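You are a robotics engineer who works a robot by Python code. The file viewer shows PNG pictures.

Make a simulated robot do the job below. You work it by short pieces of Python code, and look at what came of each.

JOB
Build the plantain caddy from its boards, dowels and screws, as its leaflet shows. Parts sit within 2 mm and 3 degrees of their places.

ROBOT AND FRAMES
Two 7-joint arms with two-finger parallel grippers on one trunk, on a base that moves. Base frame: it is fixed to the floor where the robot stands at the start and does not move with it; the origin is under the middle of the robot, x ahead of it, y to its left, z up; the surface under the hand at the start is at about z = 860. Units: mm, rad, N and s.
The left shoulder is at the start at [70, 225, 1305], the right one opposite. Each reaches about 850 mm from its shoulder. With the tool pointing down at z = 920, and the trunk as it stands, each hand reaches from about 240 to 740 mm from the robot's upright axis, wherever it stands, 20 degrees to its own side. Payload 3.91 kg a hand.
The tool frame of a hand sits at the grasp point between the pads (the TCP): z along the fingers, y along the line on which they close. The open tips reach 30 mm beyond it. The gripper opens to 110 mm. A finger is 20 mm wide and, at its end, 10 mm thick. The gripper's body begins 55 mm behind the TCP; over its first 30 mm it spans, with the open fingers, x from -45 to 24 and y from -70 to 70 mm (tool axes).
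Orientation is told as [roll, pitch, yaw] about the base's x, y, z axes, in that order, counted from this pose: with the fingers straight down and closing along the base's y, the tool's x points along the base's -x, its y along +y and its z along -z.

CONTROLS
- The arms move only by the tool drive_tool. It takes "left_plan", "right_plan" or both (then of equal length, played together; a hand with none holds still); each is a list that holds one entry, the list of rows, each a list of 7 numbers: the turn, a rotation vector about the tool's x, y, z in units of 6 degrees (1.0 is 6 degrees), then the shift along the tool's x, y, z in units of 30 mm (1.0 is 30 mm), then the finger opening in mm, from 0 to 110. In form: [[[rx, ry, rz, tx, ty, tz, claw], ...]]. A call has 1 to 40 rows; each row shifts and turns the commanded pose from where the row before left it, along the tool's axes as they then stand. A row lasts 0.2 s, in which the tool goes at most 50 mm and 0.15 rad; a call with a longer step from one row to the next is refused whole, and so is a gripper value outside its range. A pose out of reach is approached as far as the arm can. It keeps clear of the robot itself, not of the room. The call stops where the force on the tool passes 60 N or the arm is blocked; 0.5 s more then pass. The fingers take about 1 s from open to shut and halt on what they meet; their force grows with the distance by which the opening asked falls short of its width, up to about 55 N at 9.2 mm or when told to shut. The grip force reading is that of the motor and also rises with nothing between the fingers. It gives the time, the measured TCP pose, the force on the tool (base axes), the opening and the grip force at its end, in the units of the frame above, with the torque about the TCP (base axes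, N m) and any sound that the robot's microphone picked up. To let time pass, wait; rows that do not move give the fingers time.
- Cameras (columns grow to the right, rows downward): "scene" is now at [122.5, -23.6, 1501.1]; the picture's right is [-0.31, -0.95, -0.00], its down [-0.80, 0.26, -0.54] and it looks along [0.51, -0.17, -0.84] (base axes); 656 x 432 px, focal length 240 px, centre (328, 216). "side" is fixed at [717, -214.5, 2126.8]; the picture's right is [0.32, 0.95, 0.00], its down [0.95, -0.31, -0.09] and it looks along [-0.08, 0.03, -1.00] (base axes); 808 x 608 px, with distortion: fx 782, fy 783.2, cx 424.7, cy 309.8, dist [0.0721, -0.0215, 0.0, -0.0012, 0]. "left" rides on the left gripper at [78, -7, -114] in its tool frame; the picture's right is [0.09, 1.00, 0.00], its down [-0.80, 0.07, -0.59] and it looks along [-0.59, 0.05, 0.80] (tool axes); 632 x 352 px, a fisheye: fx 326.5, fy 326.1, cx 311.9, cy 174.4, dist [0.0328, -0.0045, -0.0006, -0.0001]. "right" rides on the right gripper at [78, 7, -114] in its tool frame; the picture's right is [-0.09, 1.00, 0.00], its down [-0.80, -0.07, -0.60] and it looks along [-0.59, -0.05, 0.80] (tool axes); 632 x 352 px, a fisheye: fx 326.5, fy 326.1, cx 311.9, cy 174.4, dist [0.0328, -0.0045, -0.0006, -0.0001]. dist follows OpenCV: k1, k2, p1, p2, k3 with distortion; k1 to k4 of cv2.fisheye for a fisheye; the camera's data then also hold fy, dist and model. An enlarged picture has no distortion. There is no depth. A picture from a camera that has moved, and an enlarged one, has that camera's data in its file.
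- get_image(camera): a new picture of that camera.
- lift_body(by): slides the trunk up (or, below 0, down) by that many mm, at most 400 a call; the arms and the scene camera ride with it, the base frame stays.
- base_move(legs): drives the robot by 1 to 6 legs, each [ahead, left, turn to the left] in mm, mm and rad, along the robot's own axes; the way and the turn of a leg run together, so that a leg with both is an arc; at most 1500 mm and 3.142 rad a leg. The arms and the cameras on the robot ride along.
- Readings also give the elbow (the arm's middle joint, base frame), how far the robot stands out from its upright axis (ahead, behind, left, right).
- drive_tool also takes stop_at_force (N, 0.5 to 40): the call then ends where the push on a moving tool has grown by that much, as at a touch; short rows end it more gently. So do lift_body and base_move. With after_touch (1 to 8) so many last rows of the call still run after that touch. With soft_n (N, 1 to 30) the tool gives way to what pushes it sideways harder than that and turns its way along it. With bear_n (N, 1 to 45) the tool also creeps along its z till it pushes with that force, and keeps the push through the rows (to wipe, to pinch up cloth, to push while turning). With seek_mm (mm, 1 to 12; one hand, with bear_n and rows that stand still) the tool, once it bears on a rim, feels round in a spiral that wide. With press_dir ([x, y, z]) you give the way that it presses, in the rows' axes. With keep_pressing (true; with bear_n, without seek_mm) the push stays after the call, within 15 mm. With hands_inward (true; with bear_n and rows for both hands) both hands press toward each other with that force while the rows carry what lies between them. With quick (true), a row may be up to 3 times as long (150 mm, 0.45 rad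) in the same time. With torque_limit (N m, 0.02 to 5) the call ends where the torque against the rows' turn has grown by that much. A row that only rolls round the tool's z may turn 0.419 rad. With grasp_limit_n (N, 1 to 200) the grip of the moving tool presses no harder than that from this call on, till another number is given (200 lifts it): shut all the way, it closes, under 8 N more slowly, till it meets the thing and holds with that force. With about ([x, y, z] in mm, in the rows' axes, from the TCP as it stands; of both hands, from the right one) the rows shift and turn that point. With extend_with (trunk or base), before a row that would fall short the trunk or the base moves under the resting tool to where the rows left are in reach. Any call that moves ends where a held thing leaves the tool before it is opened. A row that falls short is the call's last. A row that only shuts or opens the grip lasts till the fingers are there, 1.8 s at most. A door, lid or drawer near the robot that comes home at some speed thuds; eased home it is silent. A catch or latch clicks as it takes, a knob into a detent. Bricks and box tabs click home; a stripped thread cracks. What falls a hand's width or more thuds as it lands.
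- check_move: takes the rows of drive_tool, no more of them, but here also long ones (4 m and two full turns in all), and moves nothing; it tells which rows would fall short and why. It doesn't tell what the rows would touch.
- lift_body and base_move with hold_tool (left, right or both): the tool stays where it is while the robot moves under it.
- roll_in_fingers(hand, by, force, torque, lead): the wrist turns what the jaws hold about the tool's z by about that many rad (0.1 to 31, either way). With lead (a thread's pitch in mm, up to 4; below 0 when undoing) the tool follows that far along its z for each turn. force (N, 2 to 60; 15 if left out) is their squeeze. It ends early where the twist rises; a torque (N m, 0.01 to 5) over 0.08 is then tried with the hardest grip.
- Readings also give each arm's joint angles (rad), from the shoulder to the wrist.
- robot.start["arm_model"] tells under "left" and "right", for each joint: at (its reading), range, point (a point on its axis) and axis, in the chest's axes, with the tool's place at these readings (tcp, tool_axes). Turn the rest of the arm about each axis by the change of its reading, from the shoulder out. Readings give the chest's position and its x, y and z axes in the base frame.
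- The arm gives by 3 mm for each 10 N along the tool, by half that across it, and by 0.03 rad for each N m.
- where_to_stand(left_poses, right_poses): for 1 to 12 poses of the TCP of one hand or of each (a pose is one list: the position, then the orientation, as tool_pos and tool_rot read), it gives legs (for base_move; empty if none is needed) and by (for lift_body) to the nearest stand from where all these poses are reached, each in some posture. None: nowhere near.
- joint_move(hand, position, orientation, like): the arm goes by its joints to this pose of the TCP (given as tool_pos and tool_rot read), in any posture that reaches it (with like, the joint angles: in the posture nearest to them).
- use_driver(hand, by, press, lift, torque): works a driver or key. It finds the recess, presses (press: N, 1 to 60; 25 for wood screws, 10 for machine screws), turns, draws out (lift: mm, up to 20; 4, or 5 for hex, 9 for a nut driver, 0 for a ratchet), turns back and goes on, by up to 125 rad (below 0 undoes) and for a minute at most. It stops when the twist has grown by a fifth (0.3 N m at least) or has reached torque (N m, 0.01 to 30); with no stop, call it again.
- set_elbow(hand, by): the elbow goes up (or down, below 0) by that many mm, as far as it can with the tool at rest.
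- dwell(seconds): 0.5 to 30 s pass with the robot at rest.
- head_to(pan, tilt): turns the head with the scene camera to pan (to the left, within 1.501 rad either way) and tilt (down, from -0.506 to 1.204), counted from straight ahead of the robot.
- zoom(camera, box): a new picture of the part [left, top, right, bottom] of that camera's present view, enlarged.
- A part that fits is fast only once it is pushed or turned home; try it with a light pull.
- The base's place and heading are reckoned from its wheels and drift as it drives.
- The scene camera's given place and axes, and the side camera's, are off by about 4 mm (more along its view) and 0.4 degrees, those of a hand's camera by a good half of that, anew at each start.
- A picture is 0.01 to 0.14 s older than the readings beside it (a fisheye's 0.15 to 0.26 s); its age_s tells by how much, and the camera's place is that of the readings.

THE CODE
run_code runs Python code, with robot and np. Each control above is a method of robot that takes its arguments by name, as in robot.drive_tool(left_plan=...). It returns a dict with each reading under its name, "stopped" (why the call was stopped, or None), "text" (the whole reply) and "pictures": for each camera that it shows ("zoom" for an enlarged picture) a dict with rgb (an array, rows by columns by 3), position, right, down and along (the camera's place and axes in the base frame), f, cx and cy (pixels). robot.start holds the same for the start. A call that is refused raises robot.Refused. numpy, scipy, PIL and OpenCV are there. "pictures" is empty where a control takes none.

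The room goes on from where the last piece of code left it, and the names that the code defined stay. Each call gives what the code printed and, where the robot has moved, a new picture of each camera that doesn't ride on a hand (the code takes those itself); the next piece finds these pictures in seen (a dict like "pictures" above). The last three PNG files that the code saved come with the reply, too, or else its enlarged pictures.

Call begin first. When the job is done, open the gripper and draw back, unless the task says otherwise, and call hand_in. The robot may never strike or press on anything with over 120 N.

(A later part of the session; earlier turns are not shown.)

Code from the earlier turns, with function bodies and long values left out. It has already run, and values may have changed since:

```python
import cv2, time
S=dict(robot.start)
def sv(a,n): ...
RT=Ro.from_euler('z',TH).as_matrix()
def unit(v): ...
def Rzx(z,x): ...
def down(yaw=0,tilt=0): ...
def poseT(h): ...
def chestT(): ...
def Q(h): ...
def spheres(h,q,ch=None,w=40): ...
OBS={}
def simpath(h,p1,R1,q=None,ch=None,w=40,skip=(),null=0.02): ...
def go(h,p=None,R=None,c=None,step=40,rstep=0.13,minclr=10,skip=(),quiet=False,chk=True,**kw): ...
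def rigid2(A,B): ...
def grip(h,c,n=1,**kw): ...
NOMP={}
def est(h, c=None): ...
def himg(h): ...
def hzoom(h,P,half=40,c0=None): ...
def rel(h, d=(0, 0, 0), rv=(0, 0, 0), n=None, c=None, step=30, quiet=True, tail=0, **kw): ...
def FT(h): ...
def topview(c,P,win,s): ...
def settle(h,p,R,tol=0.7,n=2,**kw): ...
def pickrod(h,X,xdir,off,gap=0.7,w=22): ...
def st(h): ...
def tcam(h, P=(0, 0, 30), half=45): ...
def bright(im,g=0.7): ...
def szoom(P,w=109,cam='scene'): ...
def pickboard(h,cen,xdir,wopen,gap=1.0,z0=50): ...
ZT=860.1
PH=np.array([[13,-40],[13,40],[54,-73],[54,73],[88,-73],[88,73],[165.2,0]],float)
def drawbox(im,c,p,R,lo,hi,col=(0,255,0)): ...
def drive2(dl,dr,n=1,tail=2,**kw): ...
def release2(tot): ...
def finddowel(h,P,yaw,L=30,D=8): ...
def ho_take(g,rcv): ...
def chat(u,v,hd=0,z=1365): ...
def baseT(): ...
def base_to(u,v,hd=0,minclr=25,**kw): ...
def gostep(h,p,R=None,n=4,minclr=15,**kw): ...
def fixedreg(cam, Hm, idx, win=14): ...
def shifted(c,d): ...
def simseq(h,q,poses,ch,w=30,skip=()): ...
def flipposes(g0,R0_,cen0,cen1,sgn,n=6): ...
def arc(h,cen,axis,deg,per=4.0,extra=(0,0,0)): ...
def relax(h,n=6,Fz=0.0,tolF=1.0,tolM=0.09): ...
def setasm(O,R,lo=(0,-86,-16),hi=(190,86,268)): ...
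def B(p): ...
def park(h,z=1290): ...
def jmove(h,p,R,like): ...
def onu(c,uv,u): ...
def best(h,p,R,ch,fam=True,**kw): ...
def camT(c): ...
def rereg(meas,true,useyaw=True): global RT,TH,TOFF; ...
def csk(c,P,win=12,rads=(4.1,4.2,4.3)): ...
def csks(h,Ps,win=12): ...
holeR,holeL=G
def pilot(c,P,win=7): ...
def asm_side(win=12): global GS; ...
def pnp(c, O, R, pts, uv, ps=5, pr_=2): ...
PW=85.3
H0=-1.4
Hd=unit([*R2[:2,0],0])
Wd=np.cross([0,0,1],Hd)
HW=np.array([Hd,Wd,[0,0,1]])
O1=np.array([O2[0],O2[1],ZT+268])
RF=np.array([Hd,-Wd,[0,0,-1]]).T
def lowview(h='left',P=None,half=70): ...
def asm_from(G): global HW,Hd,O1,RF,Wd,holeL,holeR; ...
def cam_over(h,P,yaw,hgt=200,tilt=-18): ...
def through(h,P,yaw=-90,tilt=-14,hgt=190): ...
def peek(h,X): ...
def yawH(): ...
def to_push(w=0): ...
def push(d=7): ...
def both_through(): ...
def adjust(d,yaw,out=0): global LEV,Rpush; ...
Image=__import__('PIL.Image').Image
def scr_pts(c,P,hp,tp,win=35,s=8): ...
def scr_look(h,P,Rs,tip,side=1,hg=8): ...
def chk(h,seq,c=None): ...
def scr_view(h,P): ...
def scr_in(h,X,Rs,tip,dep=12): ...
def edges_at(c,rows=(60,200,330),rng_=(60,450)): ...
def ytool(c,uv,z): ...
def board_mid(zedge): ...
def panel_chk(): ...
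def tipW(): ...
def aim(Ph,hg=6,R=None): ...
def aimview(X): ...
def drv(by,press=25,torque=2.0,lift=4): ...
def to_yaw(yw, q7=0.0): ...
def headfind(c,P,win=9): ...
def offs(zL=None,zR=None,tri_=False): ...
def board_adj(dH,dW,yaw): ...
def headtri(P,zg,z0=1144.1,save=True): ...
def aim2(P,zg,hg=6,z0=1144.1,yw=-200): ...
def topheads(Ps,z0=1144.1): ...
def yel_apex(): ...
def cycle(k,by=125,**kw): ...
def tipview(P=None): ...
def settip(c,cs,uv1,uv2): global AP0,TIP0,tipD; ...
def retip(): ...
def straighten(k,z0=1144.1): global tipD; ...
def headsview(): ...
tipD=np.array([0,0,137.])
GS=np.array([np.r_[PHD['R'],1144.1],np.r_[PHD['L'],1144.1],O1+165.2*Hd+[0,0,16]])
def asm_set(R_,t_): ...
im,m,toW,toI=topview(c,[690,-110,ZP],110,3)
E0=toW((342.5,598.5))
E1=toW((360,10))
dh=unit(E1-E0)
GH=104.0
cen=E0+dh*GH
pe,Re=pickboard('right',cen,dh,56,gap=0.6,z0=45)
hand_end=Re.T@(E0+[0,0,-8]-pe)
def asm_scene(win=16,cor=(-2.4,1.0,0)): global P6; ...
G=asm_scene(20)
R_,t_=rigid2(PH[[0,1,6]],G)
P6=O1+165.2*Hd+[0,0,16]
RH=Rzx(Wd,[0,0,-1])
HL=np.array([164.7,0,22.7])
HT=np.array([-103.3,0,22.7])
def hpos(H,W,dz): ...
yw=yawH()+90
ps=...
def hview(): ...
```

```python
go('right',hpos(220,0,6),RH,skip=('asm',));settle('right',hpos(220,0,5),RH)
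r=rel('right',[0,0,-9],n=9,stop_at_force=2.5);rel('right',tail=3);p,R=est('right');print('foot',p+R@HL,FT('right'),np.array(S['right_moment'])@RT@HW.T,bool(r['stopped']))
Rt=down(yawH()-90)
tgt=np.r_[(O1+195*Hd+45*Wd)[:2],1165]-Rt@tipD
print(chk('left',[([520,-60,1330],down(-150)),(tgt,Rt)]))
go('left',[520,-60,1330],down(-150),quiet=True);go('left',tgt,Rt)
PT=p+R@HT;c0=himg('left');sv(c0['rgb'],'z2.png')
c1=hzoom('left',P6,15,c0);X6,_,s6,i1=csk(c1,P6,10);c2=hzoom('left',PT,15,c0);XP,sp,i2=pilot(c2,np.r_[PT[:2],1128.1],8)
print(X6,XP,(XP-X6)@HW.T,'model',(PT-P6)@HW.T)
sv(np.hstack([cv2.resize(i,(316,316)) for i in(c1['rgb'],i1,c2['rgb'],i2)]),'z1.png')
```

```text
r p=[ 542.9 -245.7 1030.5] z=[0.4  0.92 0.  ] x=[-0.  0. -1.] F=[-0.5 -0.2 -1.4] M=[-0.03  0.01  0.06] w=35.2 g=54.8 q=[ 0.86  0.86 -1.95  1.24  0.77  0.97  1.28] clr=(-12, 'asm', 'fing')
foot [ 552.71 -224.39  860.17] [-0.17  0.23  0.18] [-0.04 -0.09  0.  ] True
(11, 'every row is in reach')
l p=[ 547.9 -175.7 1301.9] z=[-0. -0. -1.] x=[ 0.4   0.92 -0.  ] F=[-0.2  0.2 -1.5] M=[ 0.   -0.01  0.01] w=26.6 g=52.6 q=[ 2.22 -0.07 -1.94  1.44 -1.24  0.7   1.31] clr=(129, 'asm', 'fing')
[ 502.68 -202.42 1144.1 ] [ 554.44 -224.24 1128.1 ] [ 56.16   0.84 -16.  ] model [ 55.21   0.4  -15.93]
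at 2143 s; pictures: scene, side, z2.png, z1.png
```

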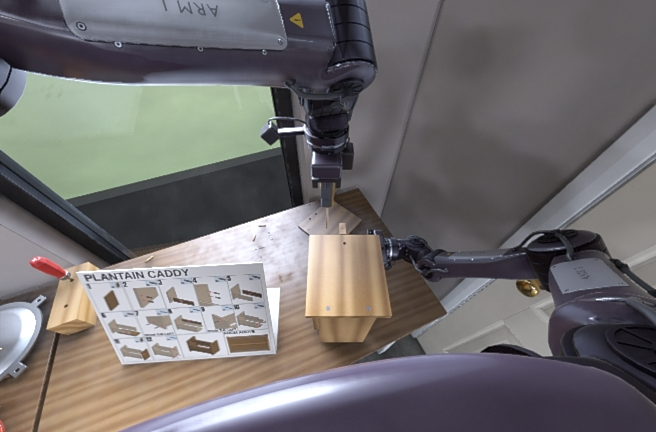

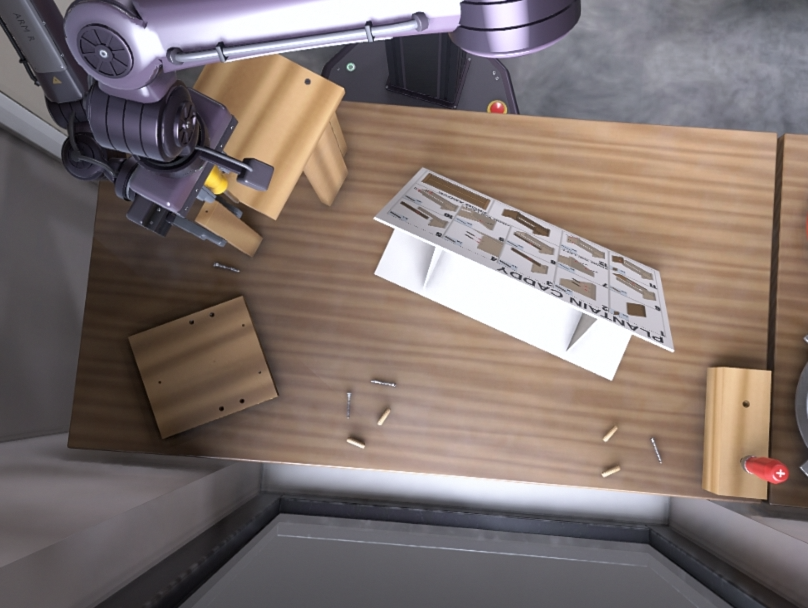

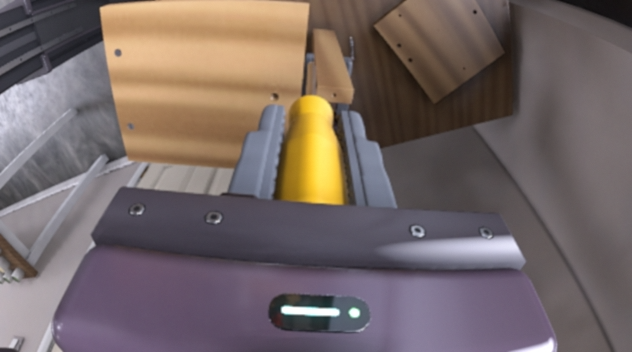

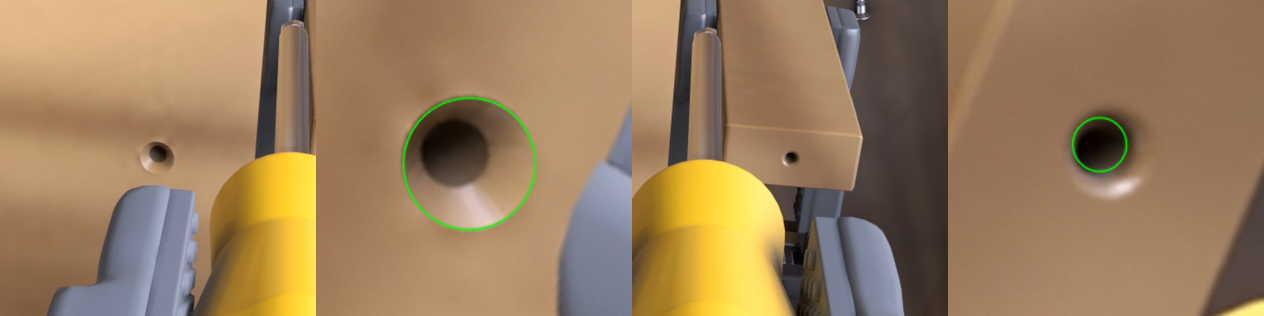

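```python
dHW=np.array([-55.85,-0.2]);P6m=X6.copy()
def tip_piece(d=5):
    tgt=np.r_[(O1+199*Hd+30*Wd)[:2],1133]-Rt@tipD
    go('left',tgt+[0,0,25],Rt,quiet=True);settle('left',tgt,Rt,tol=1.2)
    X0=csk(hzoom('left',P6,15),P6,10)[0];tot=0;mv=0
    for stp in[7]+[2]*7:
        rel('left',-stp*Hd,n=int(stp*0.8)+1,tail=3);tot+=stp
        X=csk(hzoom('left',P6-mv*Hd,15),P6-mv*Hd,8)[0];mv=-(X-X0)@Hd;print(tot,((X-X0)@HW.T)[:2],FT('left')@HW.T)
        if mv>d-0.9: break
    return tot
def untip(tot):
    rel('left',(tot-2)*Hd,n=int(tot*1.5),tail=2);rel('left',[0,0,32],n=3)
def side_org():
    global GS
    return asm_side()
GS=np.array([holeR,holeL,P6]);print(asm_side(16))
tot=tip_piece(5)
c=hzoom('right',O1+60*Hd-81*Wd+[0,0,-268],60);sv(bright(c['rgb']),'z1.png')
c=szoom(O1+60*Hd+81*Wd+[0,0,-260],120);sv(bright(c['rgb']),'z2.png')
```

```text
(array([ 345.92, -137.23]), np.float64(-22.18))
7 [1.42 0.71] [ 1.18  0.05 -0.89]
9 [-0.91  1.16] [ 2.19 -0.7  -0.51]
11 [-1.85 -0.14] [ 2.23  0.1  -0.09]
13 [-4.07  0.48] [ 2.5  -0.1  -0.18]
15 [-6.25 -1.87] [ 2.02  0.38 -0.44]
at 2152 s; pictures: scene, side, z1.png, z2.png
```

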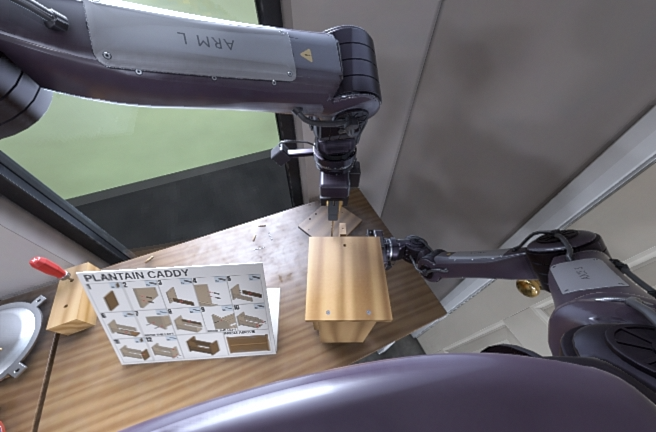

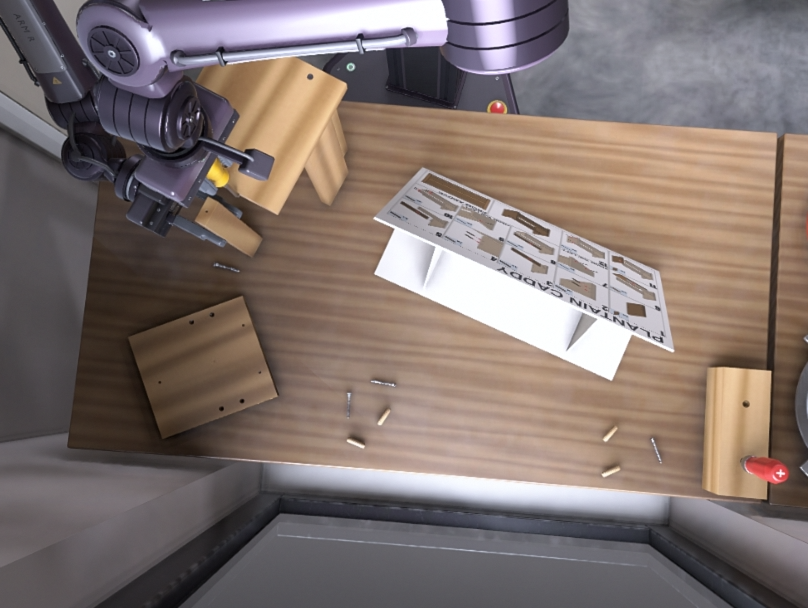

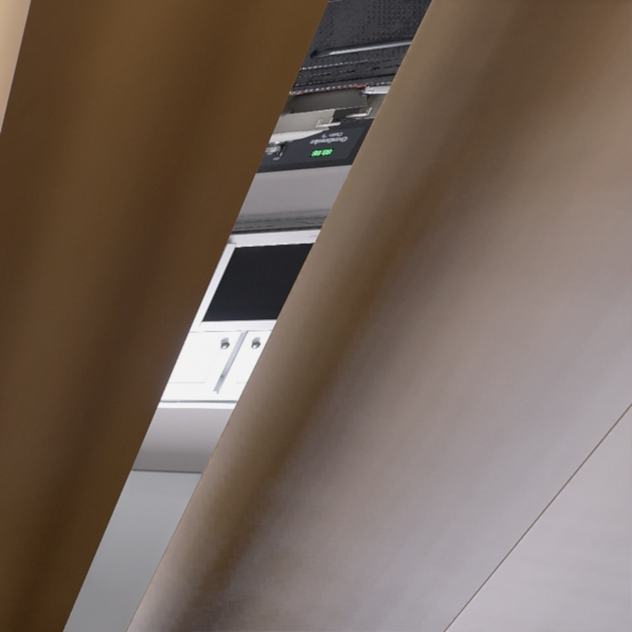

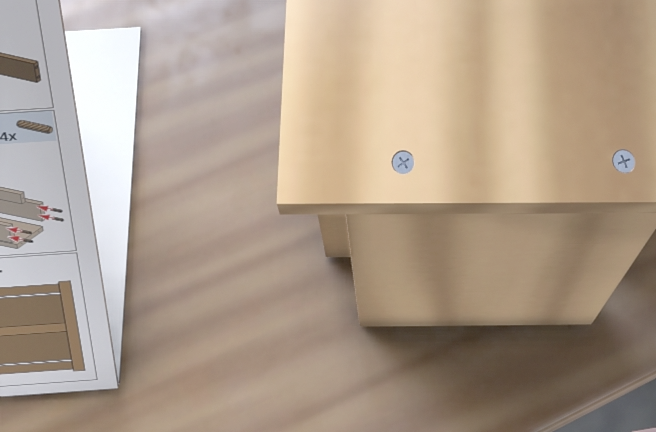

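```python
p0,R0h=est('right');T0=p0+R0h@HT
rel('right',[0,0,1.2],n=1,tail=2)
r=rel('right',dHW[0]*Hd+dHW[1]*Wd,n=28,tail=3,stop_at_force=2.5);p,R=est('right');print('moved',(p+R@HT-T0)@HW.T,FT('right'),r['stopped'])
if not r['stopped']:
    e=dHW-((p+R@HT-T0)@HW.T)[:2]
    rel('right',0.6*(e[0]*Hd+e[1]*Wd)+[0,0,-1.2],n=2,tail=3);p,R=est('right');print('moved',(p+R@HT-T0)@HW.T,FT('right'))
    untip(tot);print(st('right'))
def look6():
    global P6
    Rl=down(yawH()-90,-10);cp=P6+[0,0,300]
    p=cp-Rl@CAMP;go('left',p,Rl,quiet=True)
    for i in range(3):
        c=hzoom('left',P6,12);X=csk(c,P6,10)[0];d=X-c['position'];d[2]=0
        if np.linalg.norm(d)<3 or i==2: break
        rel('left',d,tail=3)
    im=topview(c,X-[0,0,16],6,40)[0];im=np.clip(255*(im/255.)**0.45,0,255).astype(np.uint8);cv2.drawMarker(im,(240,240),(0,255,0),cv2.MARKER_CROSS,14,1);print(X,d,'tip',tipW())
    sv(im,'z1.png');P6=X;return c
CAMP=NOMP['left'];print(tipW(),(P6+[0,0,300]-down(yawH()-90,-10)@CAMP+down(yawH()-90,-10)@tipD))
Image.new('RGB',(8,8)).save('z0.png')
```

```text
moved [-54.56   0.97  -0.4 ] [-0.21 -0.14 -1.36] None
moved [-56.64  -0.06  -2.03] [-0.05 -0.02 -1.07]
r p=[ 491.9 -222.7 1023.5] z=[ 0.4   0.92 -0.  ] x=[-0. -0. -1.] F=[ 1.7  0.4 -3.2] M=[-0.18  0.02  0.  ] w=35.2 g=55.2 q=[ 0.86  0.93 -2.04  1.42  0.75  0.89  1.14] clr=(-66, 'asm', 'fing')
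[ 544.89 -186.73 1165.57] [ 496.77 -234.21 1183.02]
at 2166 s; pictures: scene, side, z0.png
```

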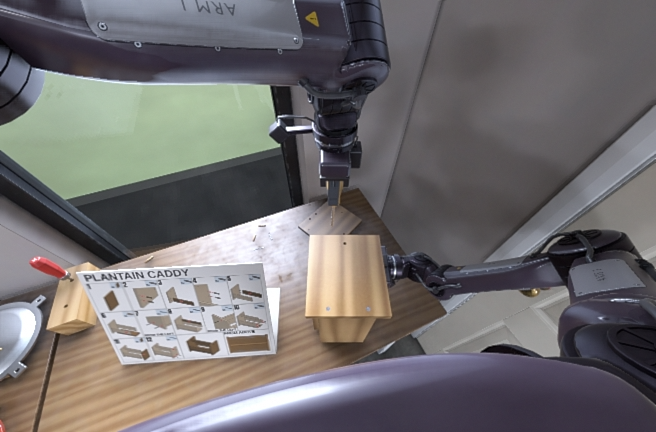

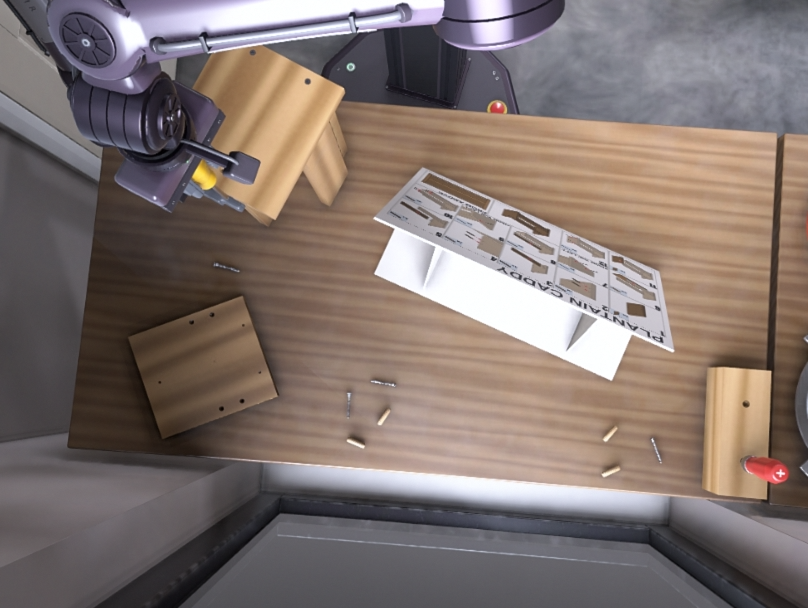

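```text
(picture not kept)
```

```python
for i in range(3):
    rel('right',[0,0,-0.6],n=1,tail=3);F=FT('right');print(F@HW.T,np.array(S['right_moment'])@RT@HW.T)
    if F[2]>-0.8: break
rel('left',[0,0,15],n=1)
c=look6();print(st('left'))
```

```text
[ 0.47 -0.33 -0.64] [-0.25 -0.09  0.  ]
Traceback (most recent call last):
  File "code191", line 5, in <module>
    c=look6();print(st('left'))
  File "code190", line 11, in look6
    p=cp-Rl@CAMP;go('left',p,Rl,quiet=True)
                 ~~^^^^^^^^^^^^^^^^^^^^^^^^
  File "code8", line 91, in go
    if 'every row is in reach' not in t: raise Stop(t)
                                         ^^^^^^^^^^^^^
Stop: left hand would fall short: row 2, 3 (row 2: the arm would meet the robot's body; short by 30.0 mm and 0.052 rad; no clear posture reaches the last pose from here; it does with the base 0.0 mm ahead and -100.0 to the left; it does with the tool turned by [-0.262, 0.0, -0.035] rad about the base axes; with extend_with the robot looks for a place from which the rows are in reach)
at 2168 s; pictures: scene, side
```

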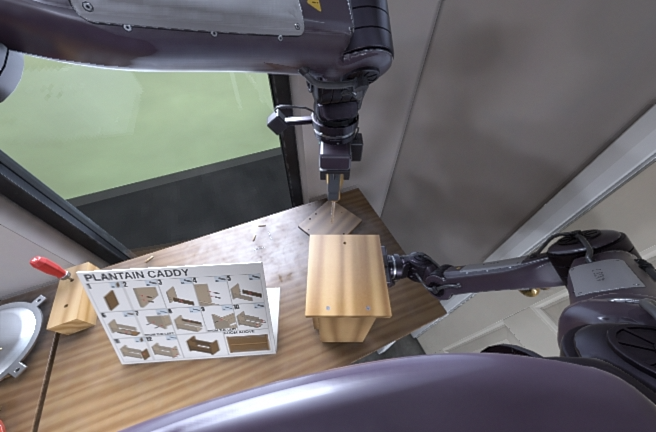

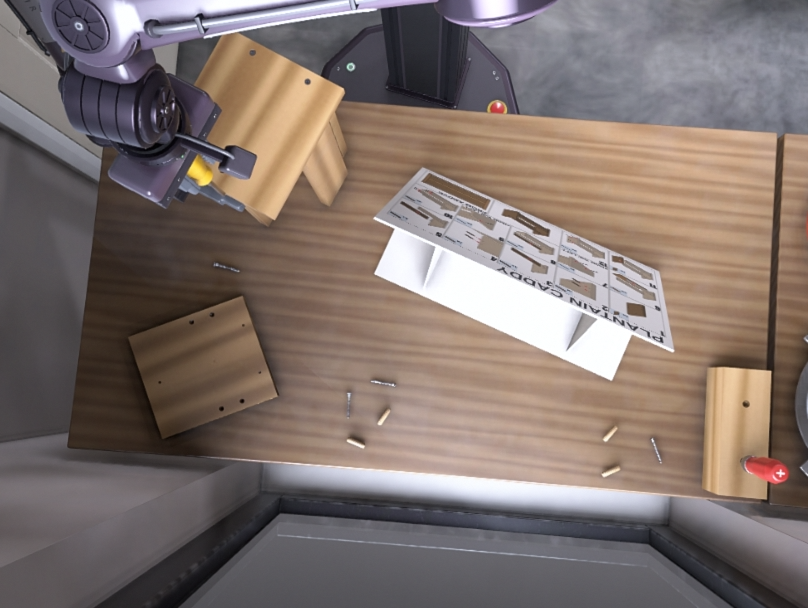

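```python
def look6(yw=-235):
    global P6
    Rl=down(yw,-10);cp=P6+[0,0,300]
    T=poseT('left')[0]
    go('left',[T[0]-20,T[1]+25,max(T[2],1322)],down(-175),quiet=True)
    p=cp-Rl@CAMP;go('left',p,Rl,quiet=True)
    for i in range(3):
        c=hzoom('left',P6,12);X=csk(c,P6,10)[0];d=X-c['position'];d[2]=0
        if np.linalg.norm(d)<3 or i==2: break
        rel('left',d,tail=3)
    im=topview(c,X-[0,0,16],6,40)[0];im=np.clip(255*(im/255.)**0.45,0,255).astype(np.uint8);cv2.drawMarker(im,(240,240),(0,255,0),cv2.MARKER_CROSS,14,1);print(X,d,'tip',tipW())
    sv(im,'z1.png');P6=X;return c
c=look6();print(st('left'));print(st('right'))
```

```text
[ 504.09 -207.09 1144.1 ] [ 0.39 -1.1   0.  ] tip [ 479.53 -181.67 1182.84]
l p=[ 464.5 -161.6 1318.7] z=[ 0.1  -0.14 -0.99] x=[ 0.56 -0.81  0.17] F=[ 0.4  0.2 -0.6] M=[ 0.01 -0.01  0.  ] w=26.6 g=52.2 q=[ 2.61  0.02 -2.04  1.94 -0.68  0.65 -0.25] clr=(147, 'asm', 'fing')
r p=[ 491.9 -222.6 1023.5] z=[ 0.4   0.92 -0.  ] x=[-0. -0. -1.] F=[-1.   0.1  0.7] M=[-0.1   0.   -0.04] w=35.2 g=55.1 q=[ 0.86  0.93 -2.03  1.41  0.76  0.9   1.14] clr=(-65, 'asm', 'fing')
at 2172 s; pictures: scene, side, z1.png
```

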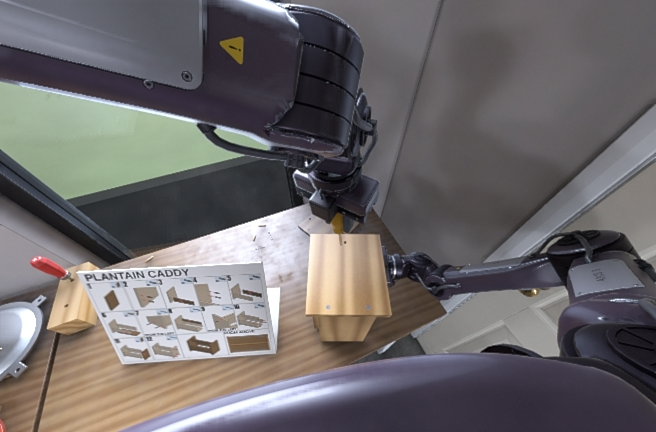

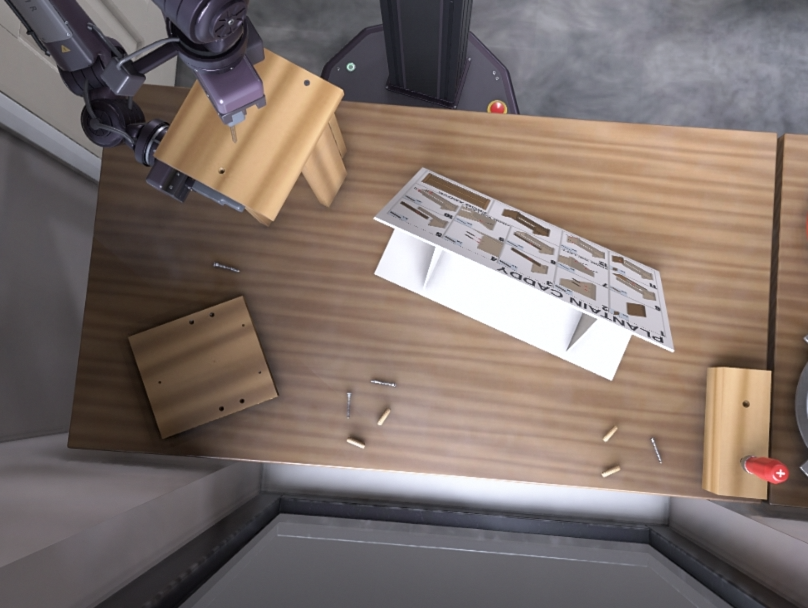

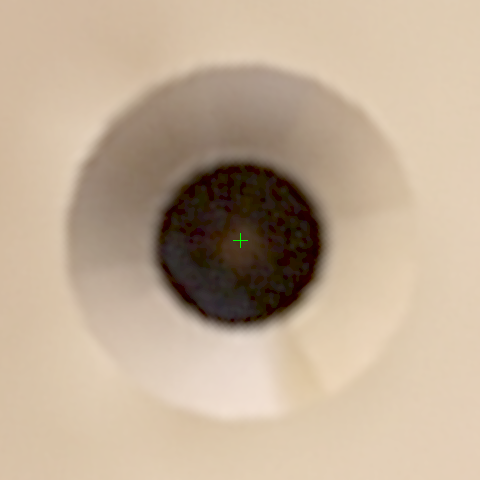

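```python
pG,RG=est('right');TG=pG+RG@HT
grip('right',39,3);print(st('right'))
rel('left',[-40,110,10],n=4,tail=2)
print(asm_side(14));G=asm_scene(16);R_,t_=rigid2(PH[[0,1,6]],G);asm_set(R_,t_);setasm(O1,RF,lo=(-2,-86,-16));P6=O1+165.2*Hd+[0,0,16];print(P6,yawH())
print('handle top by right arm',TG,(TG-P6)@HW.T,'was at',T0+dHW[0]*Hd)
p,R=est('right');c=hzoom('right',p+R@[60,0,14.7],150);im=bright(c['rgb']);drawbox(im,c,p,R,[HT[0],-17.5,14.7],[HL[0],17.5,30.7]);drawbox(im,c,O1,RF,[39,65,0],[103,81,268],(255,0,0));sv(im,'z2.png')
```

```text
r p=[ 491.4 -223.1 1023.7] z=[ 0.4   0.92 -0.  ] x=[-0.  0. -1.] F=[-0.3  0.   0.2] M=[-0.   -0.02  0.03] w=39.2 g=0.0 q=[ 0.85  0.93 -2.03  1.41  0.76  0.9   1.14] clr=(-66, 'asm', 'fing')
(array([ 350.04, -136.17]), np.float64(-23.02))
[[ 350.99 -179.76 1144.1 ]
 [ 384.08 -106.93 1144.1 ]
 [ 506.59 -205.92 1144.1 ]] [3.9, 4.0, 3.5]
[ 503.99 -204.9  1144.1 ] -24.264839829513587
handle top by right arm [ 500.82 -202.27 1126.63] [ -3.97   1.09 -17.47] was at [ 501.93 -202.21 1128.99]
at 2175 s; pictures: scene, side, z1.png, z2.png
```

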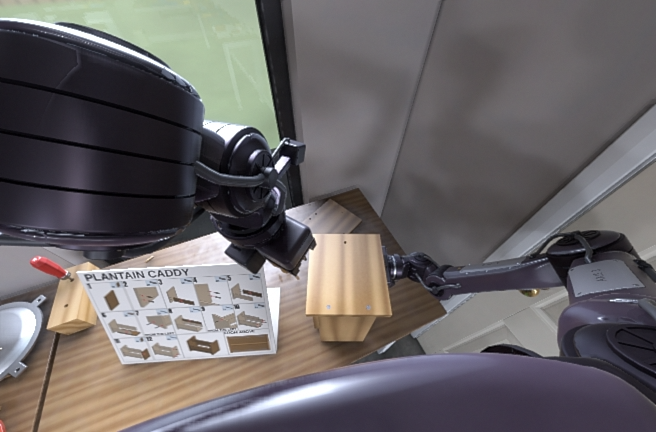

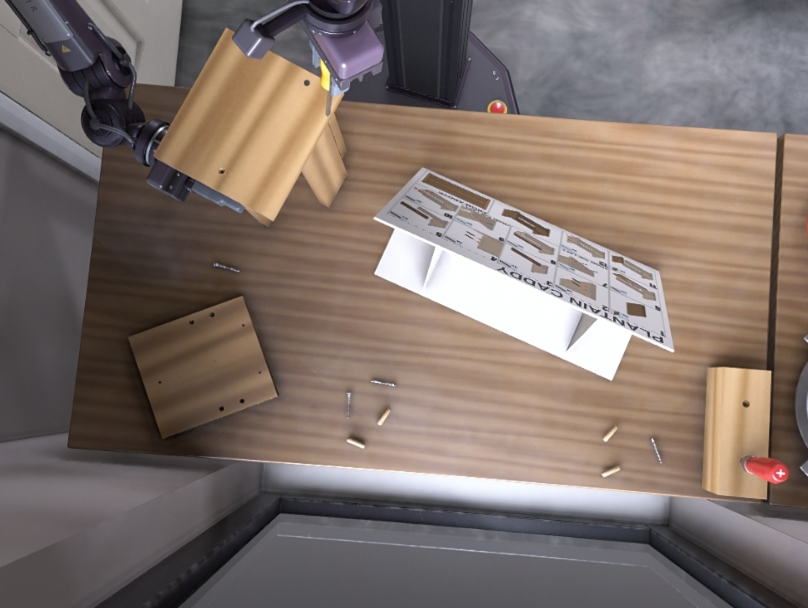

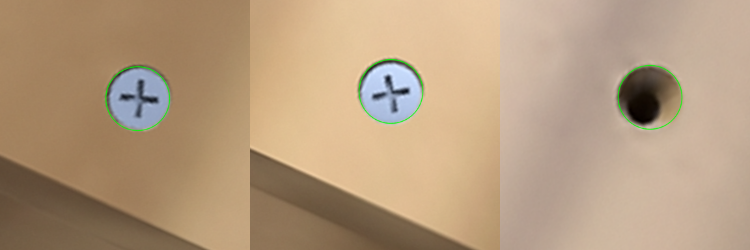

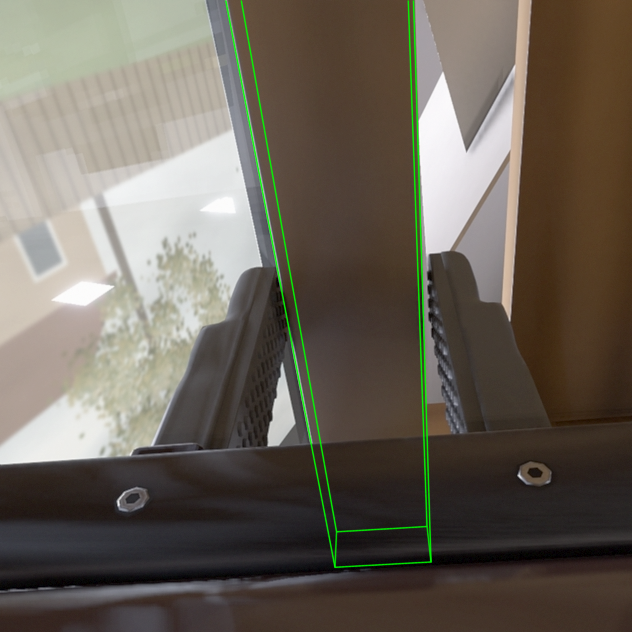

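```python
def tip_piece(d=4):
    global Rt
    Rt=down(yawH()-90-30)
    tgt=np.r_[(O1+199*Hd+22*Wd)[:2],1133]-Rt@tipD
    T=poseT('left')[0];go('left',[T[0],T[1],max(T[2],1310)],down(-170),quiet=True)
    go('left',tgt+[0,0,30],Rt,quiet=True);settle('left',tgt,Rt,tol=1.2)
    f=lambda P:csk(szoom(P,50),P,9)[0]
    X0=f(holeL);tot=0;mv=0
    for stp in[7]+[2]*7:
        rel('left',-stp*Hd,n=int(stp*0.8)+1,tail=3);tot+=stp
        X=f(X0-mv*Hd);mv=-(X-X0)@Hd;print(tot,((X-X0)@HW.T)[:2],FT('left')@HW.T)
        if mv>d-0.9: break
    return tot
def hadj(dH,dW,yaw=0):
    tot=tip_piece(4.5)
    grip('right',0,2);p,R=est('right');T0=p+R@HT
    d=dH*Hd+dW*Wd+np.cross([0,0,np.deg2rad(yaw)],-22.7*Wd)
    rel('right',d+[0,0,1.0],[0,0,yaw],n=4,tail=2);rel('right',[0,0,-1.0],n=2,tail=3)
    for i in range(3):
        if FT('right')[2]>-0.5: break
        rel('right',[0,0,-0.5],n=1,tail=3)
    p,R=est('right');print('moved',(p+R@HT-T0)@HW.T,FT('right')@HW.T,np.array(S['right_moment'])@RT@HW.T)
    grip('right',39,3);untip(tot);rel('left',[0,0,12],n=1);print(asm_side(10));return look6()
c=hadj(3.0,-1.4,-0.55)
```

```text
7 [-0.03  0.08] [ 0.51  0.21 -0.73]
9 [-1.04  0.  ] [ 2.3   0.27 -0.2 ]
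11 [-3.61  0.03] [ 2.59  0.06 -0.21]
moved [ 1.39 -1.49 -0.38] [ 0.22 -0.18  0.52] [-0.01  0.01  0.01]
(array([ 350.62, -133.09]), np.float64(-24.08))
[ 504.07 -205.15 1144.1 ] [0.45 0.03 0.  ] tip [ 479.53 -182.9  1183.33]
at 2200 s; pictures: scene, side, z1.png
```

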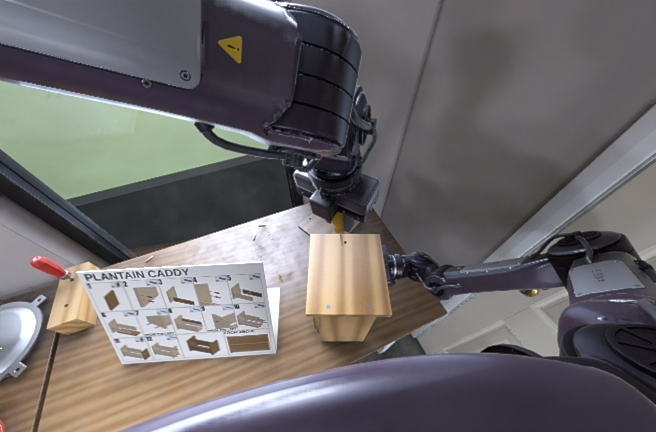

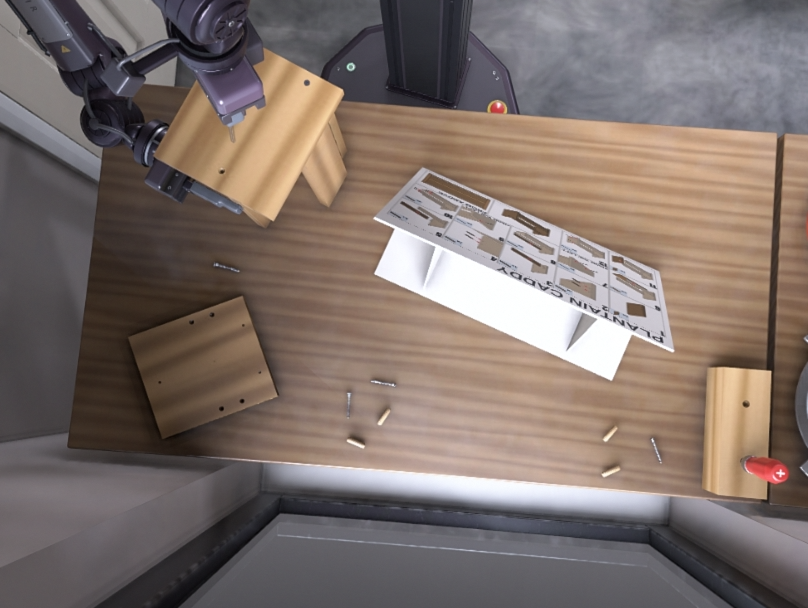

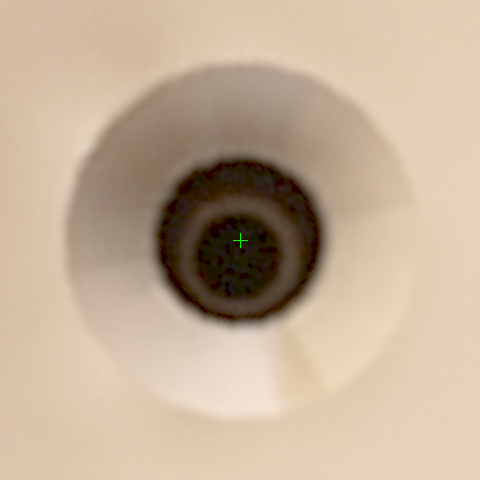

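```python
go('left',[450,-20,1335],down(-200),quiet=True)
G=asm_scene(10);R_,t_=rigid2(PH[[0,1,6]],G);asm_set(R_,t_);setasm(O1,RF,lo=(-2,-86,-16));P6=O1+165.2*Hd+[0,0,16];print(P6,yawH())
grip('right',46,2);pH,RHh=est('right');crefH=tcam('right',(20,0,15),80)
rel('right',-RHh[:,2]*42,n=10);rel('right',95*Hd,n=6)
def clear_parts(h,q,key='asm',ch=None,w=20):
    L,N=spheres(h,q,ch,w);c,hf,R=OBS[key];l=np.abs((L[:,:3]-c)@R)-hf;d=np.linalg.norm(np.maximum(l,0),axis=1)+np.minimum(l.max(1),0)-L[:,3]
    return {n:int(d[np.array(N)==n].min()) for n in dict.fromkeys(N)}
p,R=poseT('right');print(st('right'))
ps=[(p+[5,-15,130],R),([610,-320,1170],down(85,40)),([600,-280,1100],down(98,0)),([590,-262,960],down(98,0)),([588,-262,890],down(98,0))]
q=Q('right')
for pp,RR in ps:
    q,e,c=simpath('right',np.array(pp,float),RR,q,chestT(),20,(),null=0.05);print(np.round(q,2),e,c,clear_parts('right',q,ch=chestT()))
print(chk('right',ps))
```

```text
[[ 350.88 -180.15 1144.1 ]
 [ 383.76 -107.3  1144.1 ]
 [ 506.24 -206.23 1144.1 ]] [3.9, 3.9, 3.6]
[ 503.75 -205.22 1144.1 ] -24.235862677438185
r p=[ 562.5 -303.3 1023.6] z=[0.41 0.91 0.  ] x=[ 0.  0. -1.] F=[-0.1  0.1 -0.8] M=[-0.02  0.   -0.01] w=46.2 g=0.0 q=[ 0.75  0.81 -1.74  0.99  0.78  1.17  1.39] clr=(30, 'asm', 'fing')
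[ 1.1   1.13 -1.88  1.44  0.57  1.05  1.36] 0.0 (38, 'asm', 'body') {'upper': 256, 'fore': 161, 'wrist': 143, 'wrist2': 99, 'body': 52, 'cam': 110, 'blk': 95, 'fing': 55}
[ 1.83  0.83 -2.17  1.4  -0.78  0.85  0.66] 0.0 (57, 'asm', 'body') {'upper': 268, 'fore': 229, 'wrist': 196, 'wrist2': 154, 'body': 105, 'cam': 179, 'blk': 148, 'fing': 91}
[ 1.75  0.51 -2.09  1.49 -1.16  0.19  0.62] 0.0 (37, 'asm', 'body') {'upper': 257, 'fore': 175, 'wrist': 118, 'wrist2': 80, 'body': 37, 'cam': 128, 'blk': 63, 'fing': 70}
[ 1.39  0.42 -2.03  1.26 -1.02  0.    0.52] 0.0 (7, 'asm', 'body') {'upper': 197, 'fore': 53, 'wrist': 22, 'wrist2': 27, 'body': 7, 'cam': 90, 'blk': 38, 'fing': 54}
[ 1.21  0.33 -1.99  1.03 -0.94 -0.04  0.4 ] 0.0 (5, 'asm', 'body') {'upper': 142, 'fore': 8, 'wrist': 20, 'wrist2': 25, 'body': 5, 'cam': 88, 'blk': 36, 'fing': 52}
(24, 'every row is in reach')
at 2206 s; pictures: scene, side, z1.png
```

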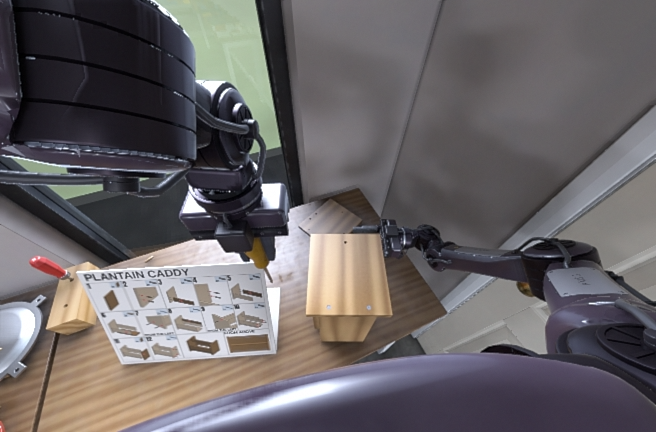

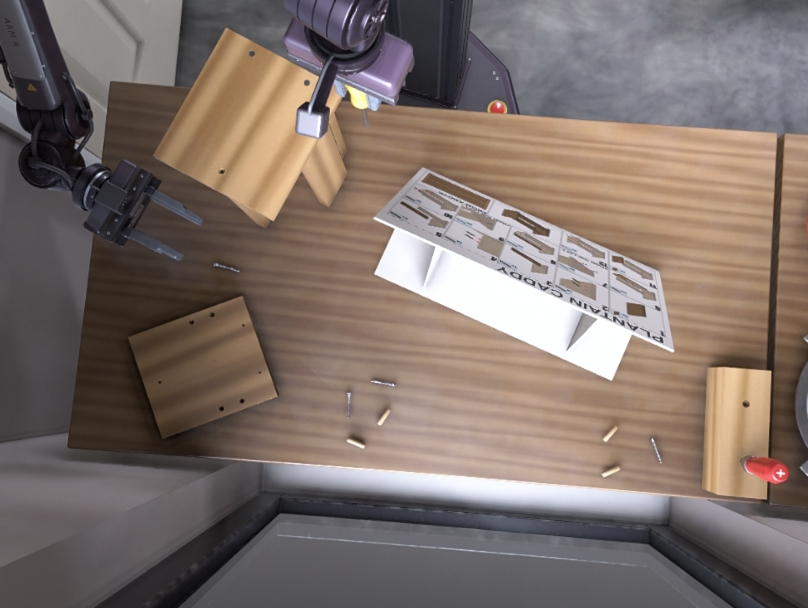

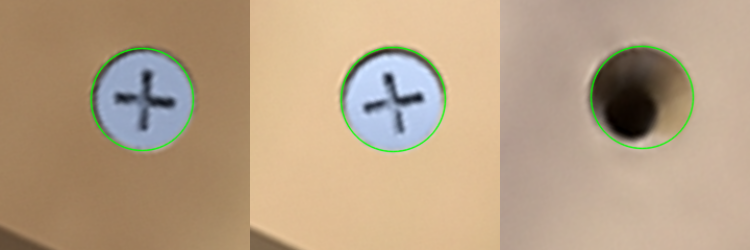

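```python
for pp,RR in ps[:2]+[([600,-340,1240],down(130,0))]: go('right',pp,RR,c=22,quiet=True)
go('left',B([400,150,1335]),down(-190),quiet=True)
base_to(160,40,10);print(st('right'))
go('right',[720,-20,1220],down(200),quiet=True)
gostep('right',[758,20,1080],down(262),n=2)
gostep('right',[758,20,965],down(262),n=2)
P2=[760,5,ZT+2.5];c=scr_view('right',P2)
```

```text
base [158.6  42.4   9.5] (100, 'back', 'cam', 'right') None
r p=[ 733.4  -93.2 1239.6] z=[-0.  0. -1.] x=[ 0.88 -0.47 -0.  ] F=[-0.3 -0.3 -0.5] M=[-0.02 -0.01  0.01] w=22.4 g=0.1 q=[ 2.18  0.58 -2.28  1.57 -1.22  0.5  -0.02] clr=(100, 'back', 'cam')
r p=[ 757.2   20.4 1079.9] z=[ 0.01  0.   -1.  ] x=[0.14 0.99 0.  ] F=[-0.8  0.   0.3] M=[ 0.03 -0.02 -0.02] w=22.4 g=0.1 q=[ 1.73  0.24 -2.2   1.2  -1.05  0.34 -1.83] clr=(97, 'back', 'body')
r p=[759.   20.7 965.1] z=[ 0.  0. -1.] x=[0.14 0.99 0.  ] F=[-0.2  0.1  0.4] M=[-0.02  0.02  0.  ] w=22.4 g=0.1 q=[ 1.43  0.13 -2.21  0.87 -0.96  0.28 -1.95] clr=(81, 'leafrib', 'body')
at 2223 s; pictures: scene, side, z1.png
```

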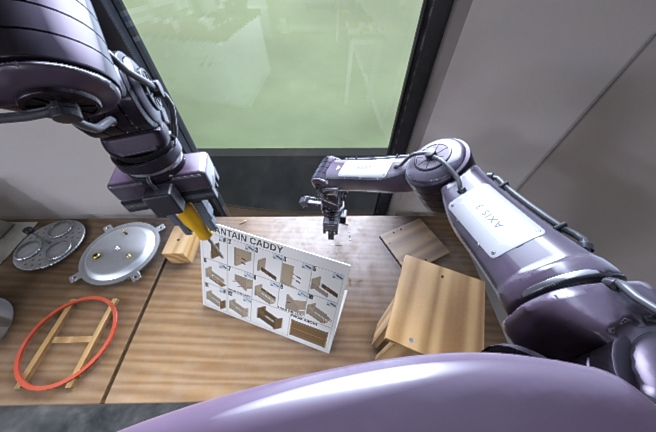

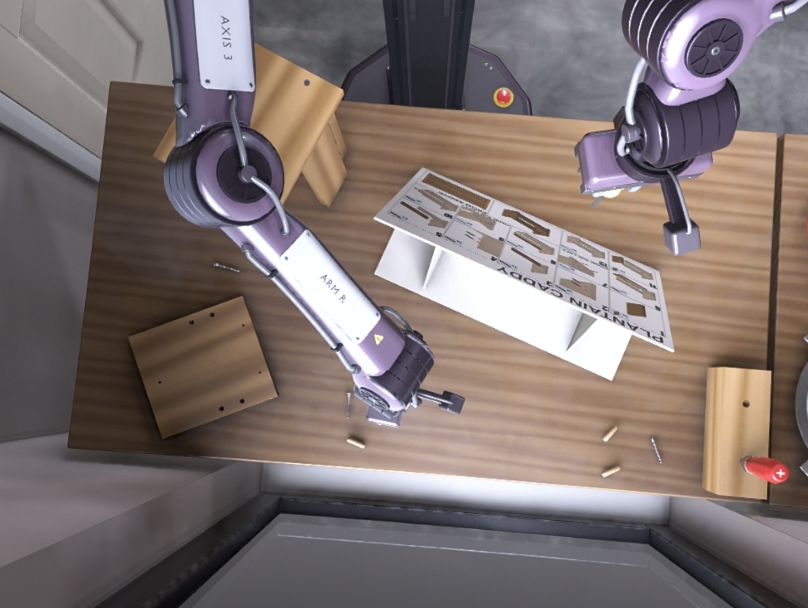

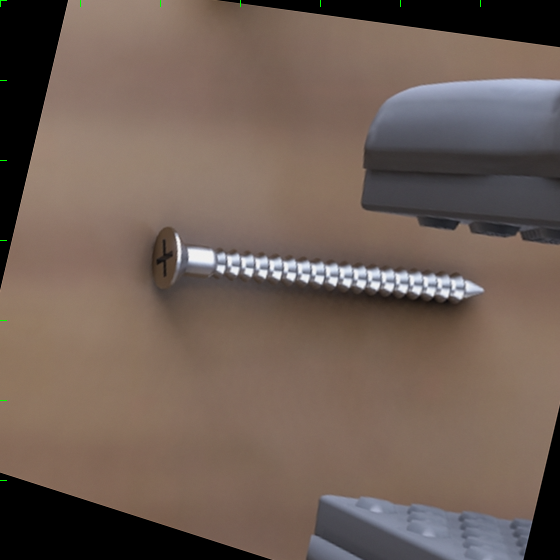

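```python
Hh,Tt=scr_pts(c,P2,(165,257),(484,290))
print(chk('right',[(np.r_[Hh[:2],ZT+27]-unit(Hh-Tt)*14,poseT('right')[1])]))
pickrod('right',Hh,Hh-Tt,-13.5,gap=0.5,w=18)
ca=tcam('right',(0,0,28),50)
sv(bright(ca['rgb']),'z1.png')
```

```text
head [762.96  19.8  863.8 ] tip [758.69 -20.87 861.9 ] len 40.93726398524158
(3, 'every row is in reach')
touch [761.33   7.25 890.53] True
grip 2.5 55.2 [ 0.26  0.19 -0.1 ]
r p=[762.6   6.4 931.9] z=[-0.    0.01 -1.  ] x=[0.11 0.99 0.01] F=[-0.  -0.2 -0.2] M=[0.03 0.   0.  ] w=2.5 g=55.2 q=[ 1.33  0.11 -2.19  0.74 -0.93  0.28 -2.06] clr=(83, 'leafrib', 'body')
at 2232 s; pictures: scene, side, z1.png
```

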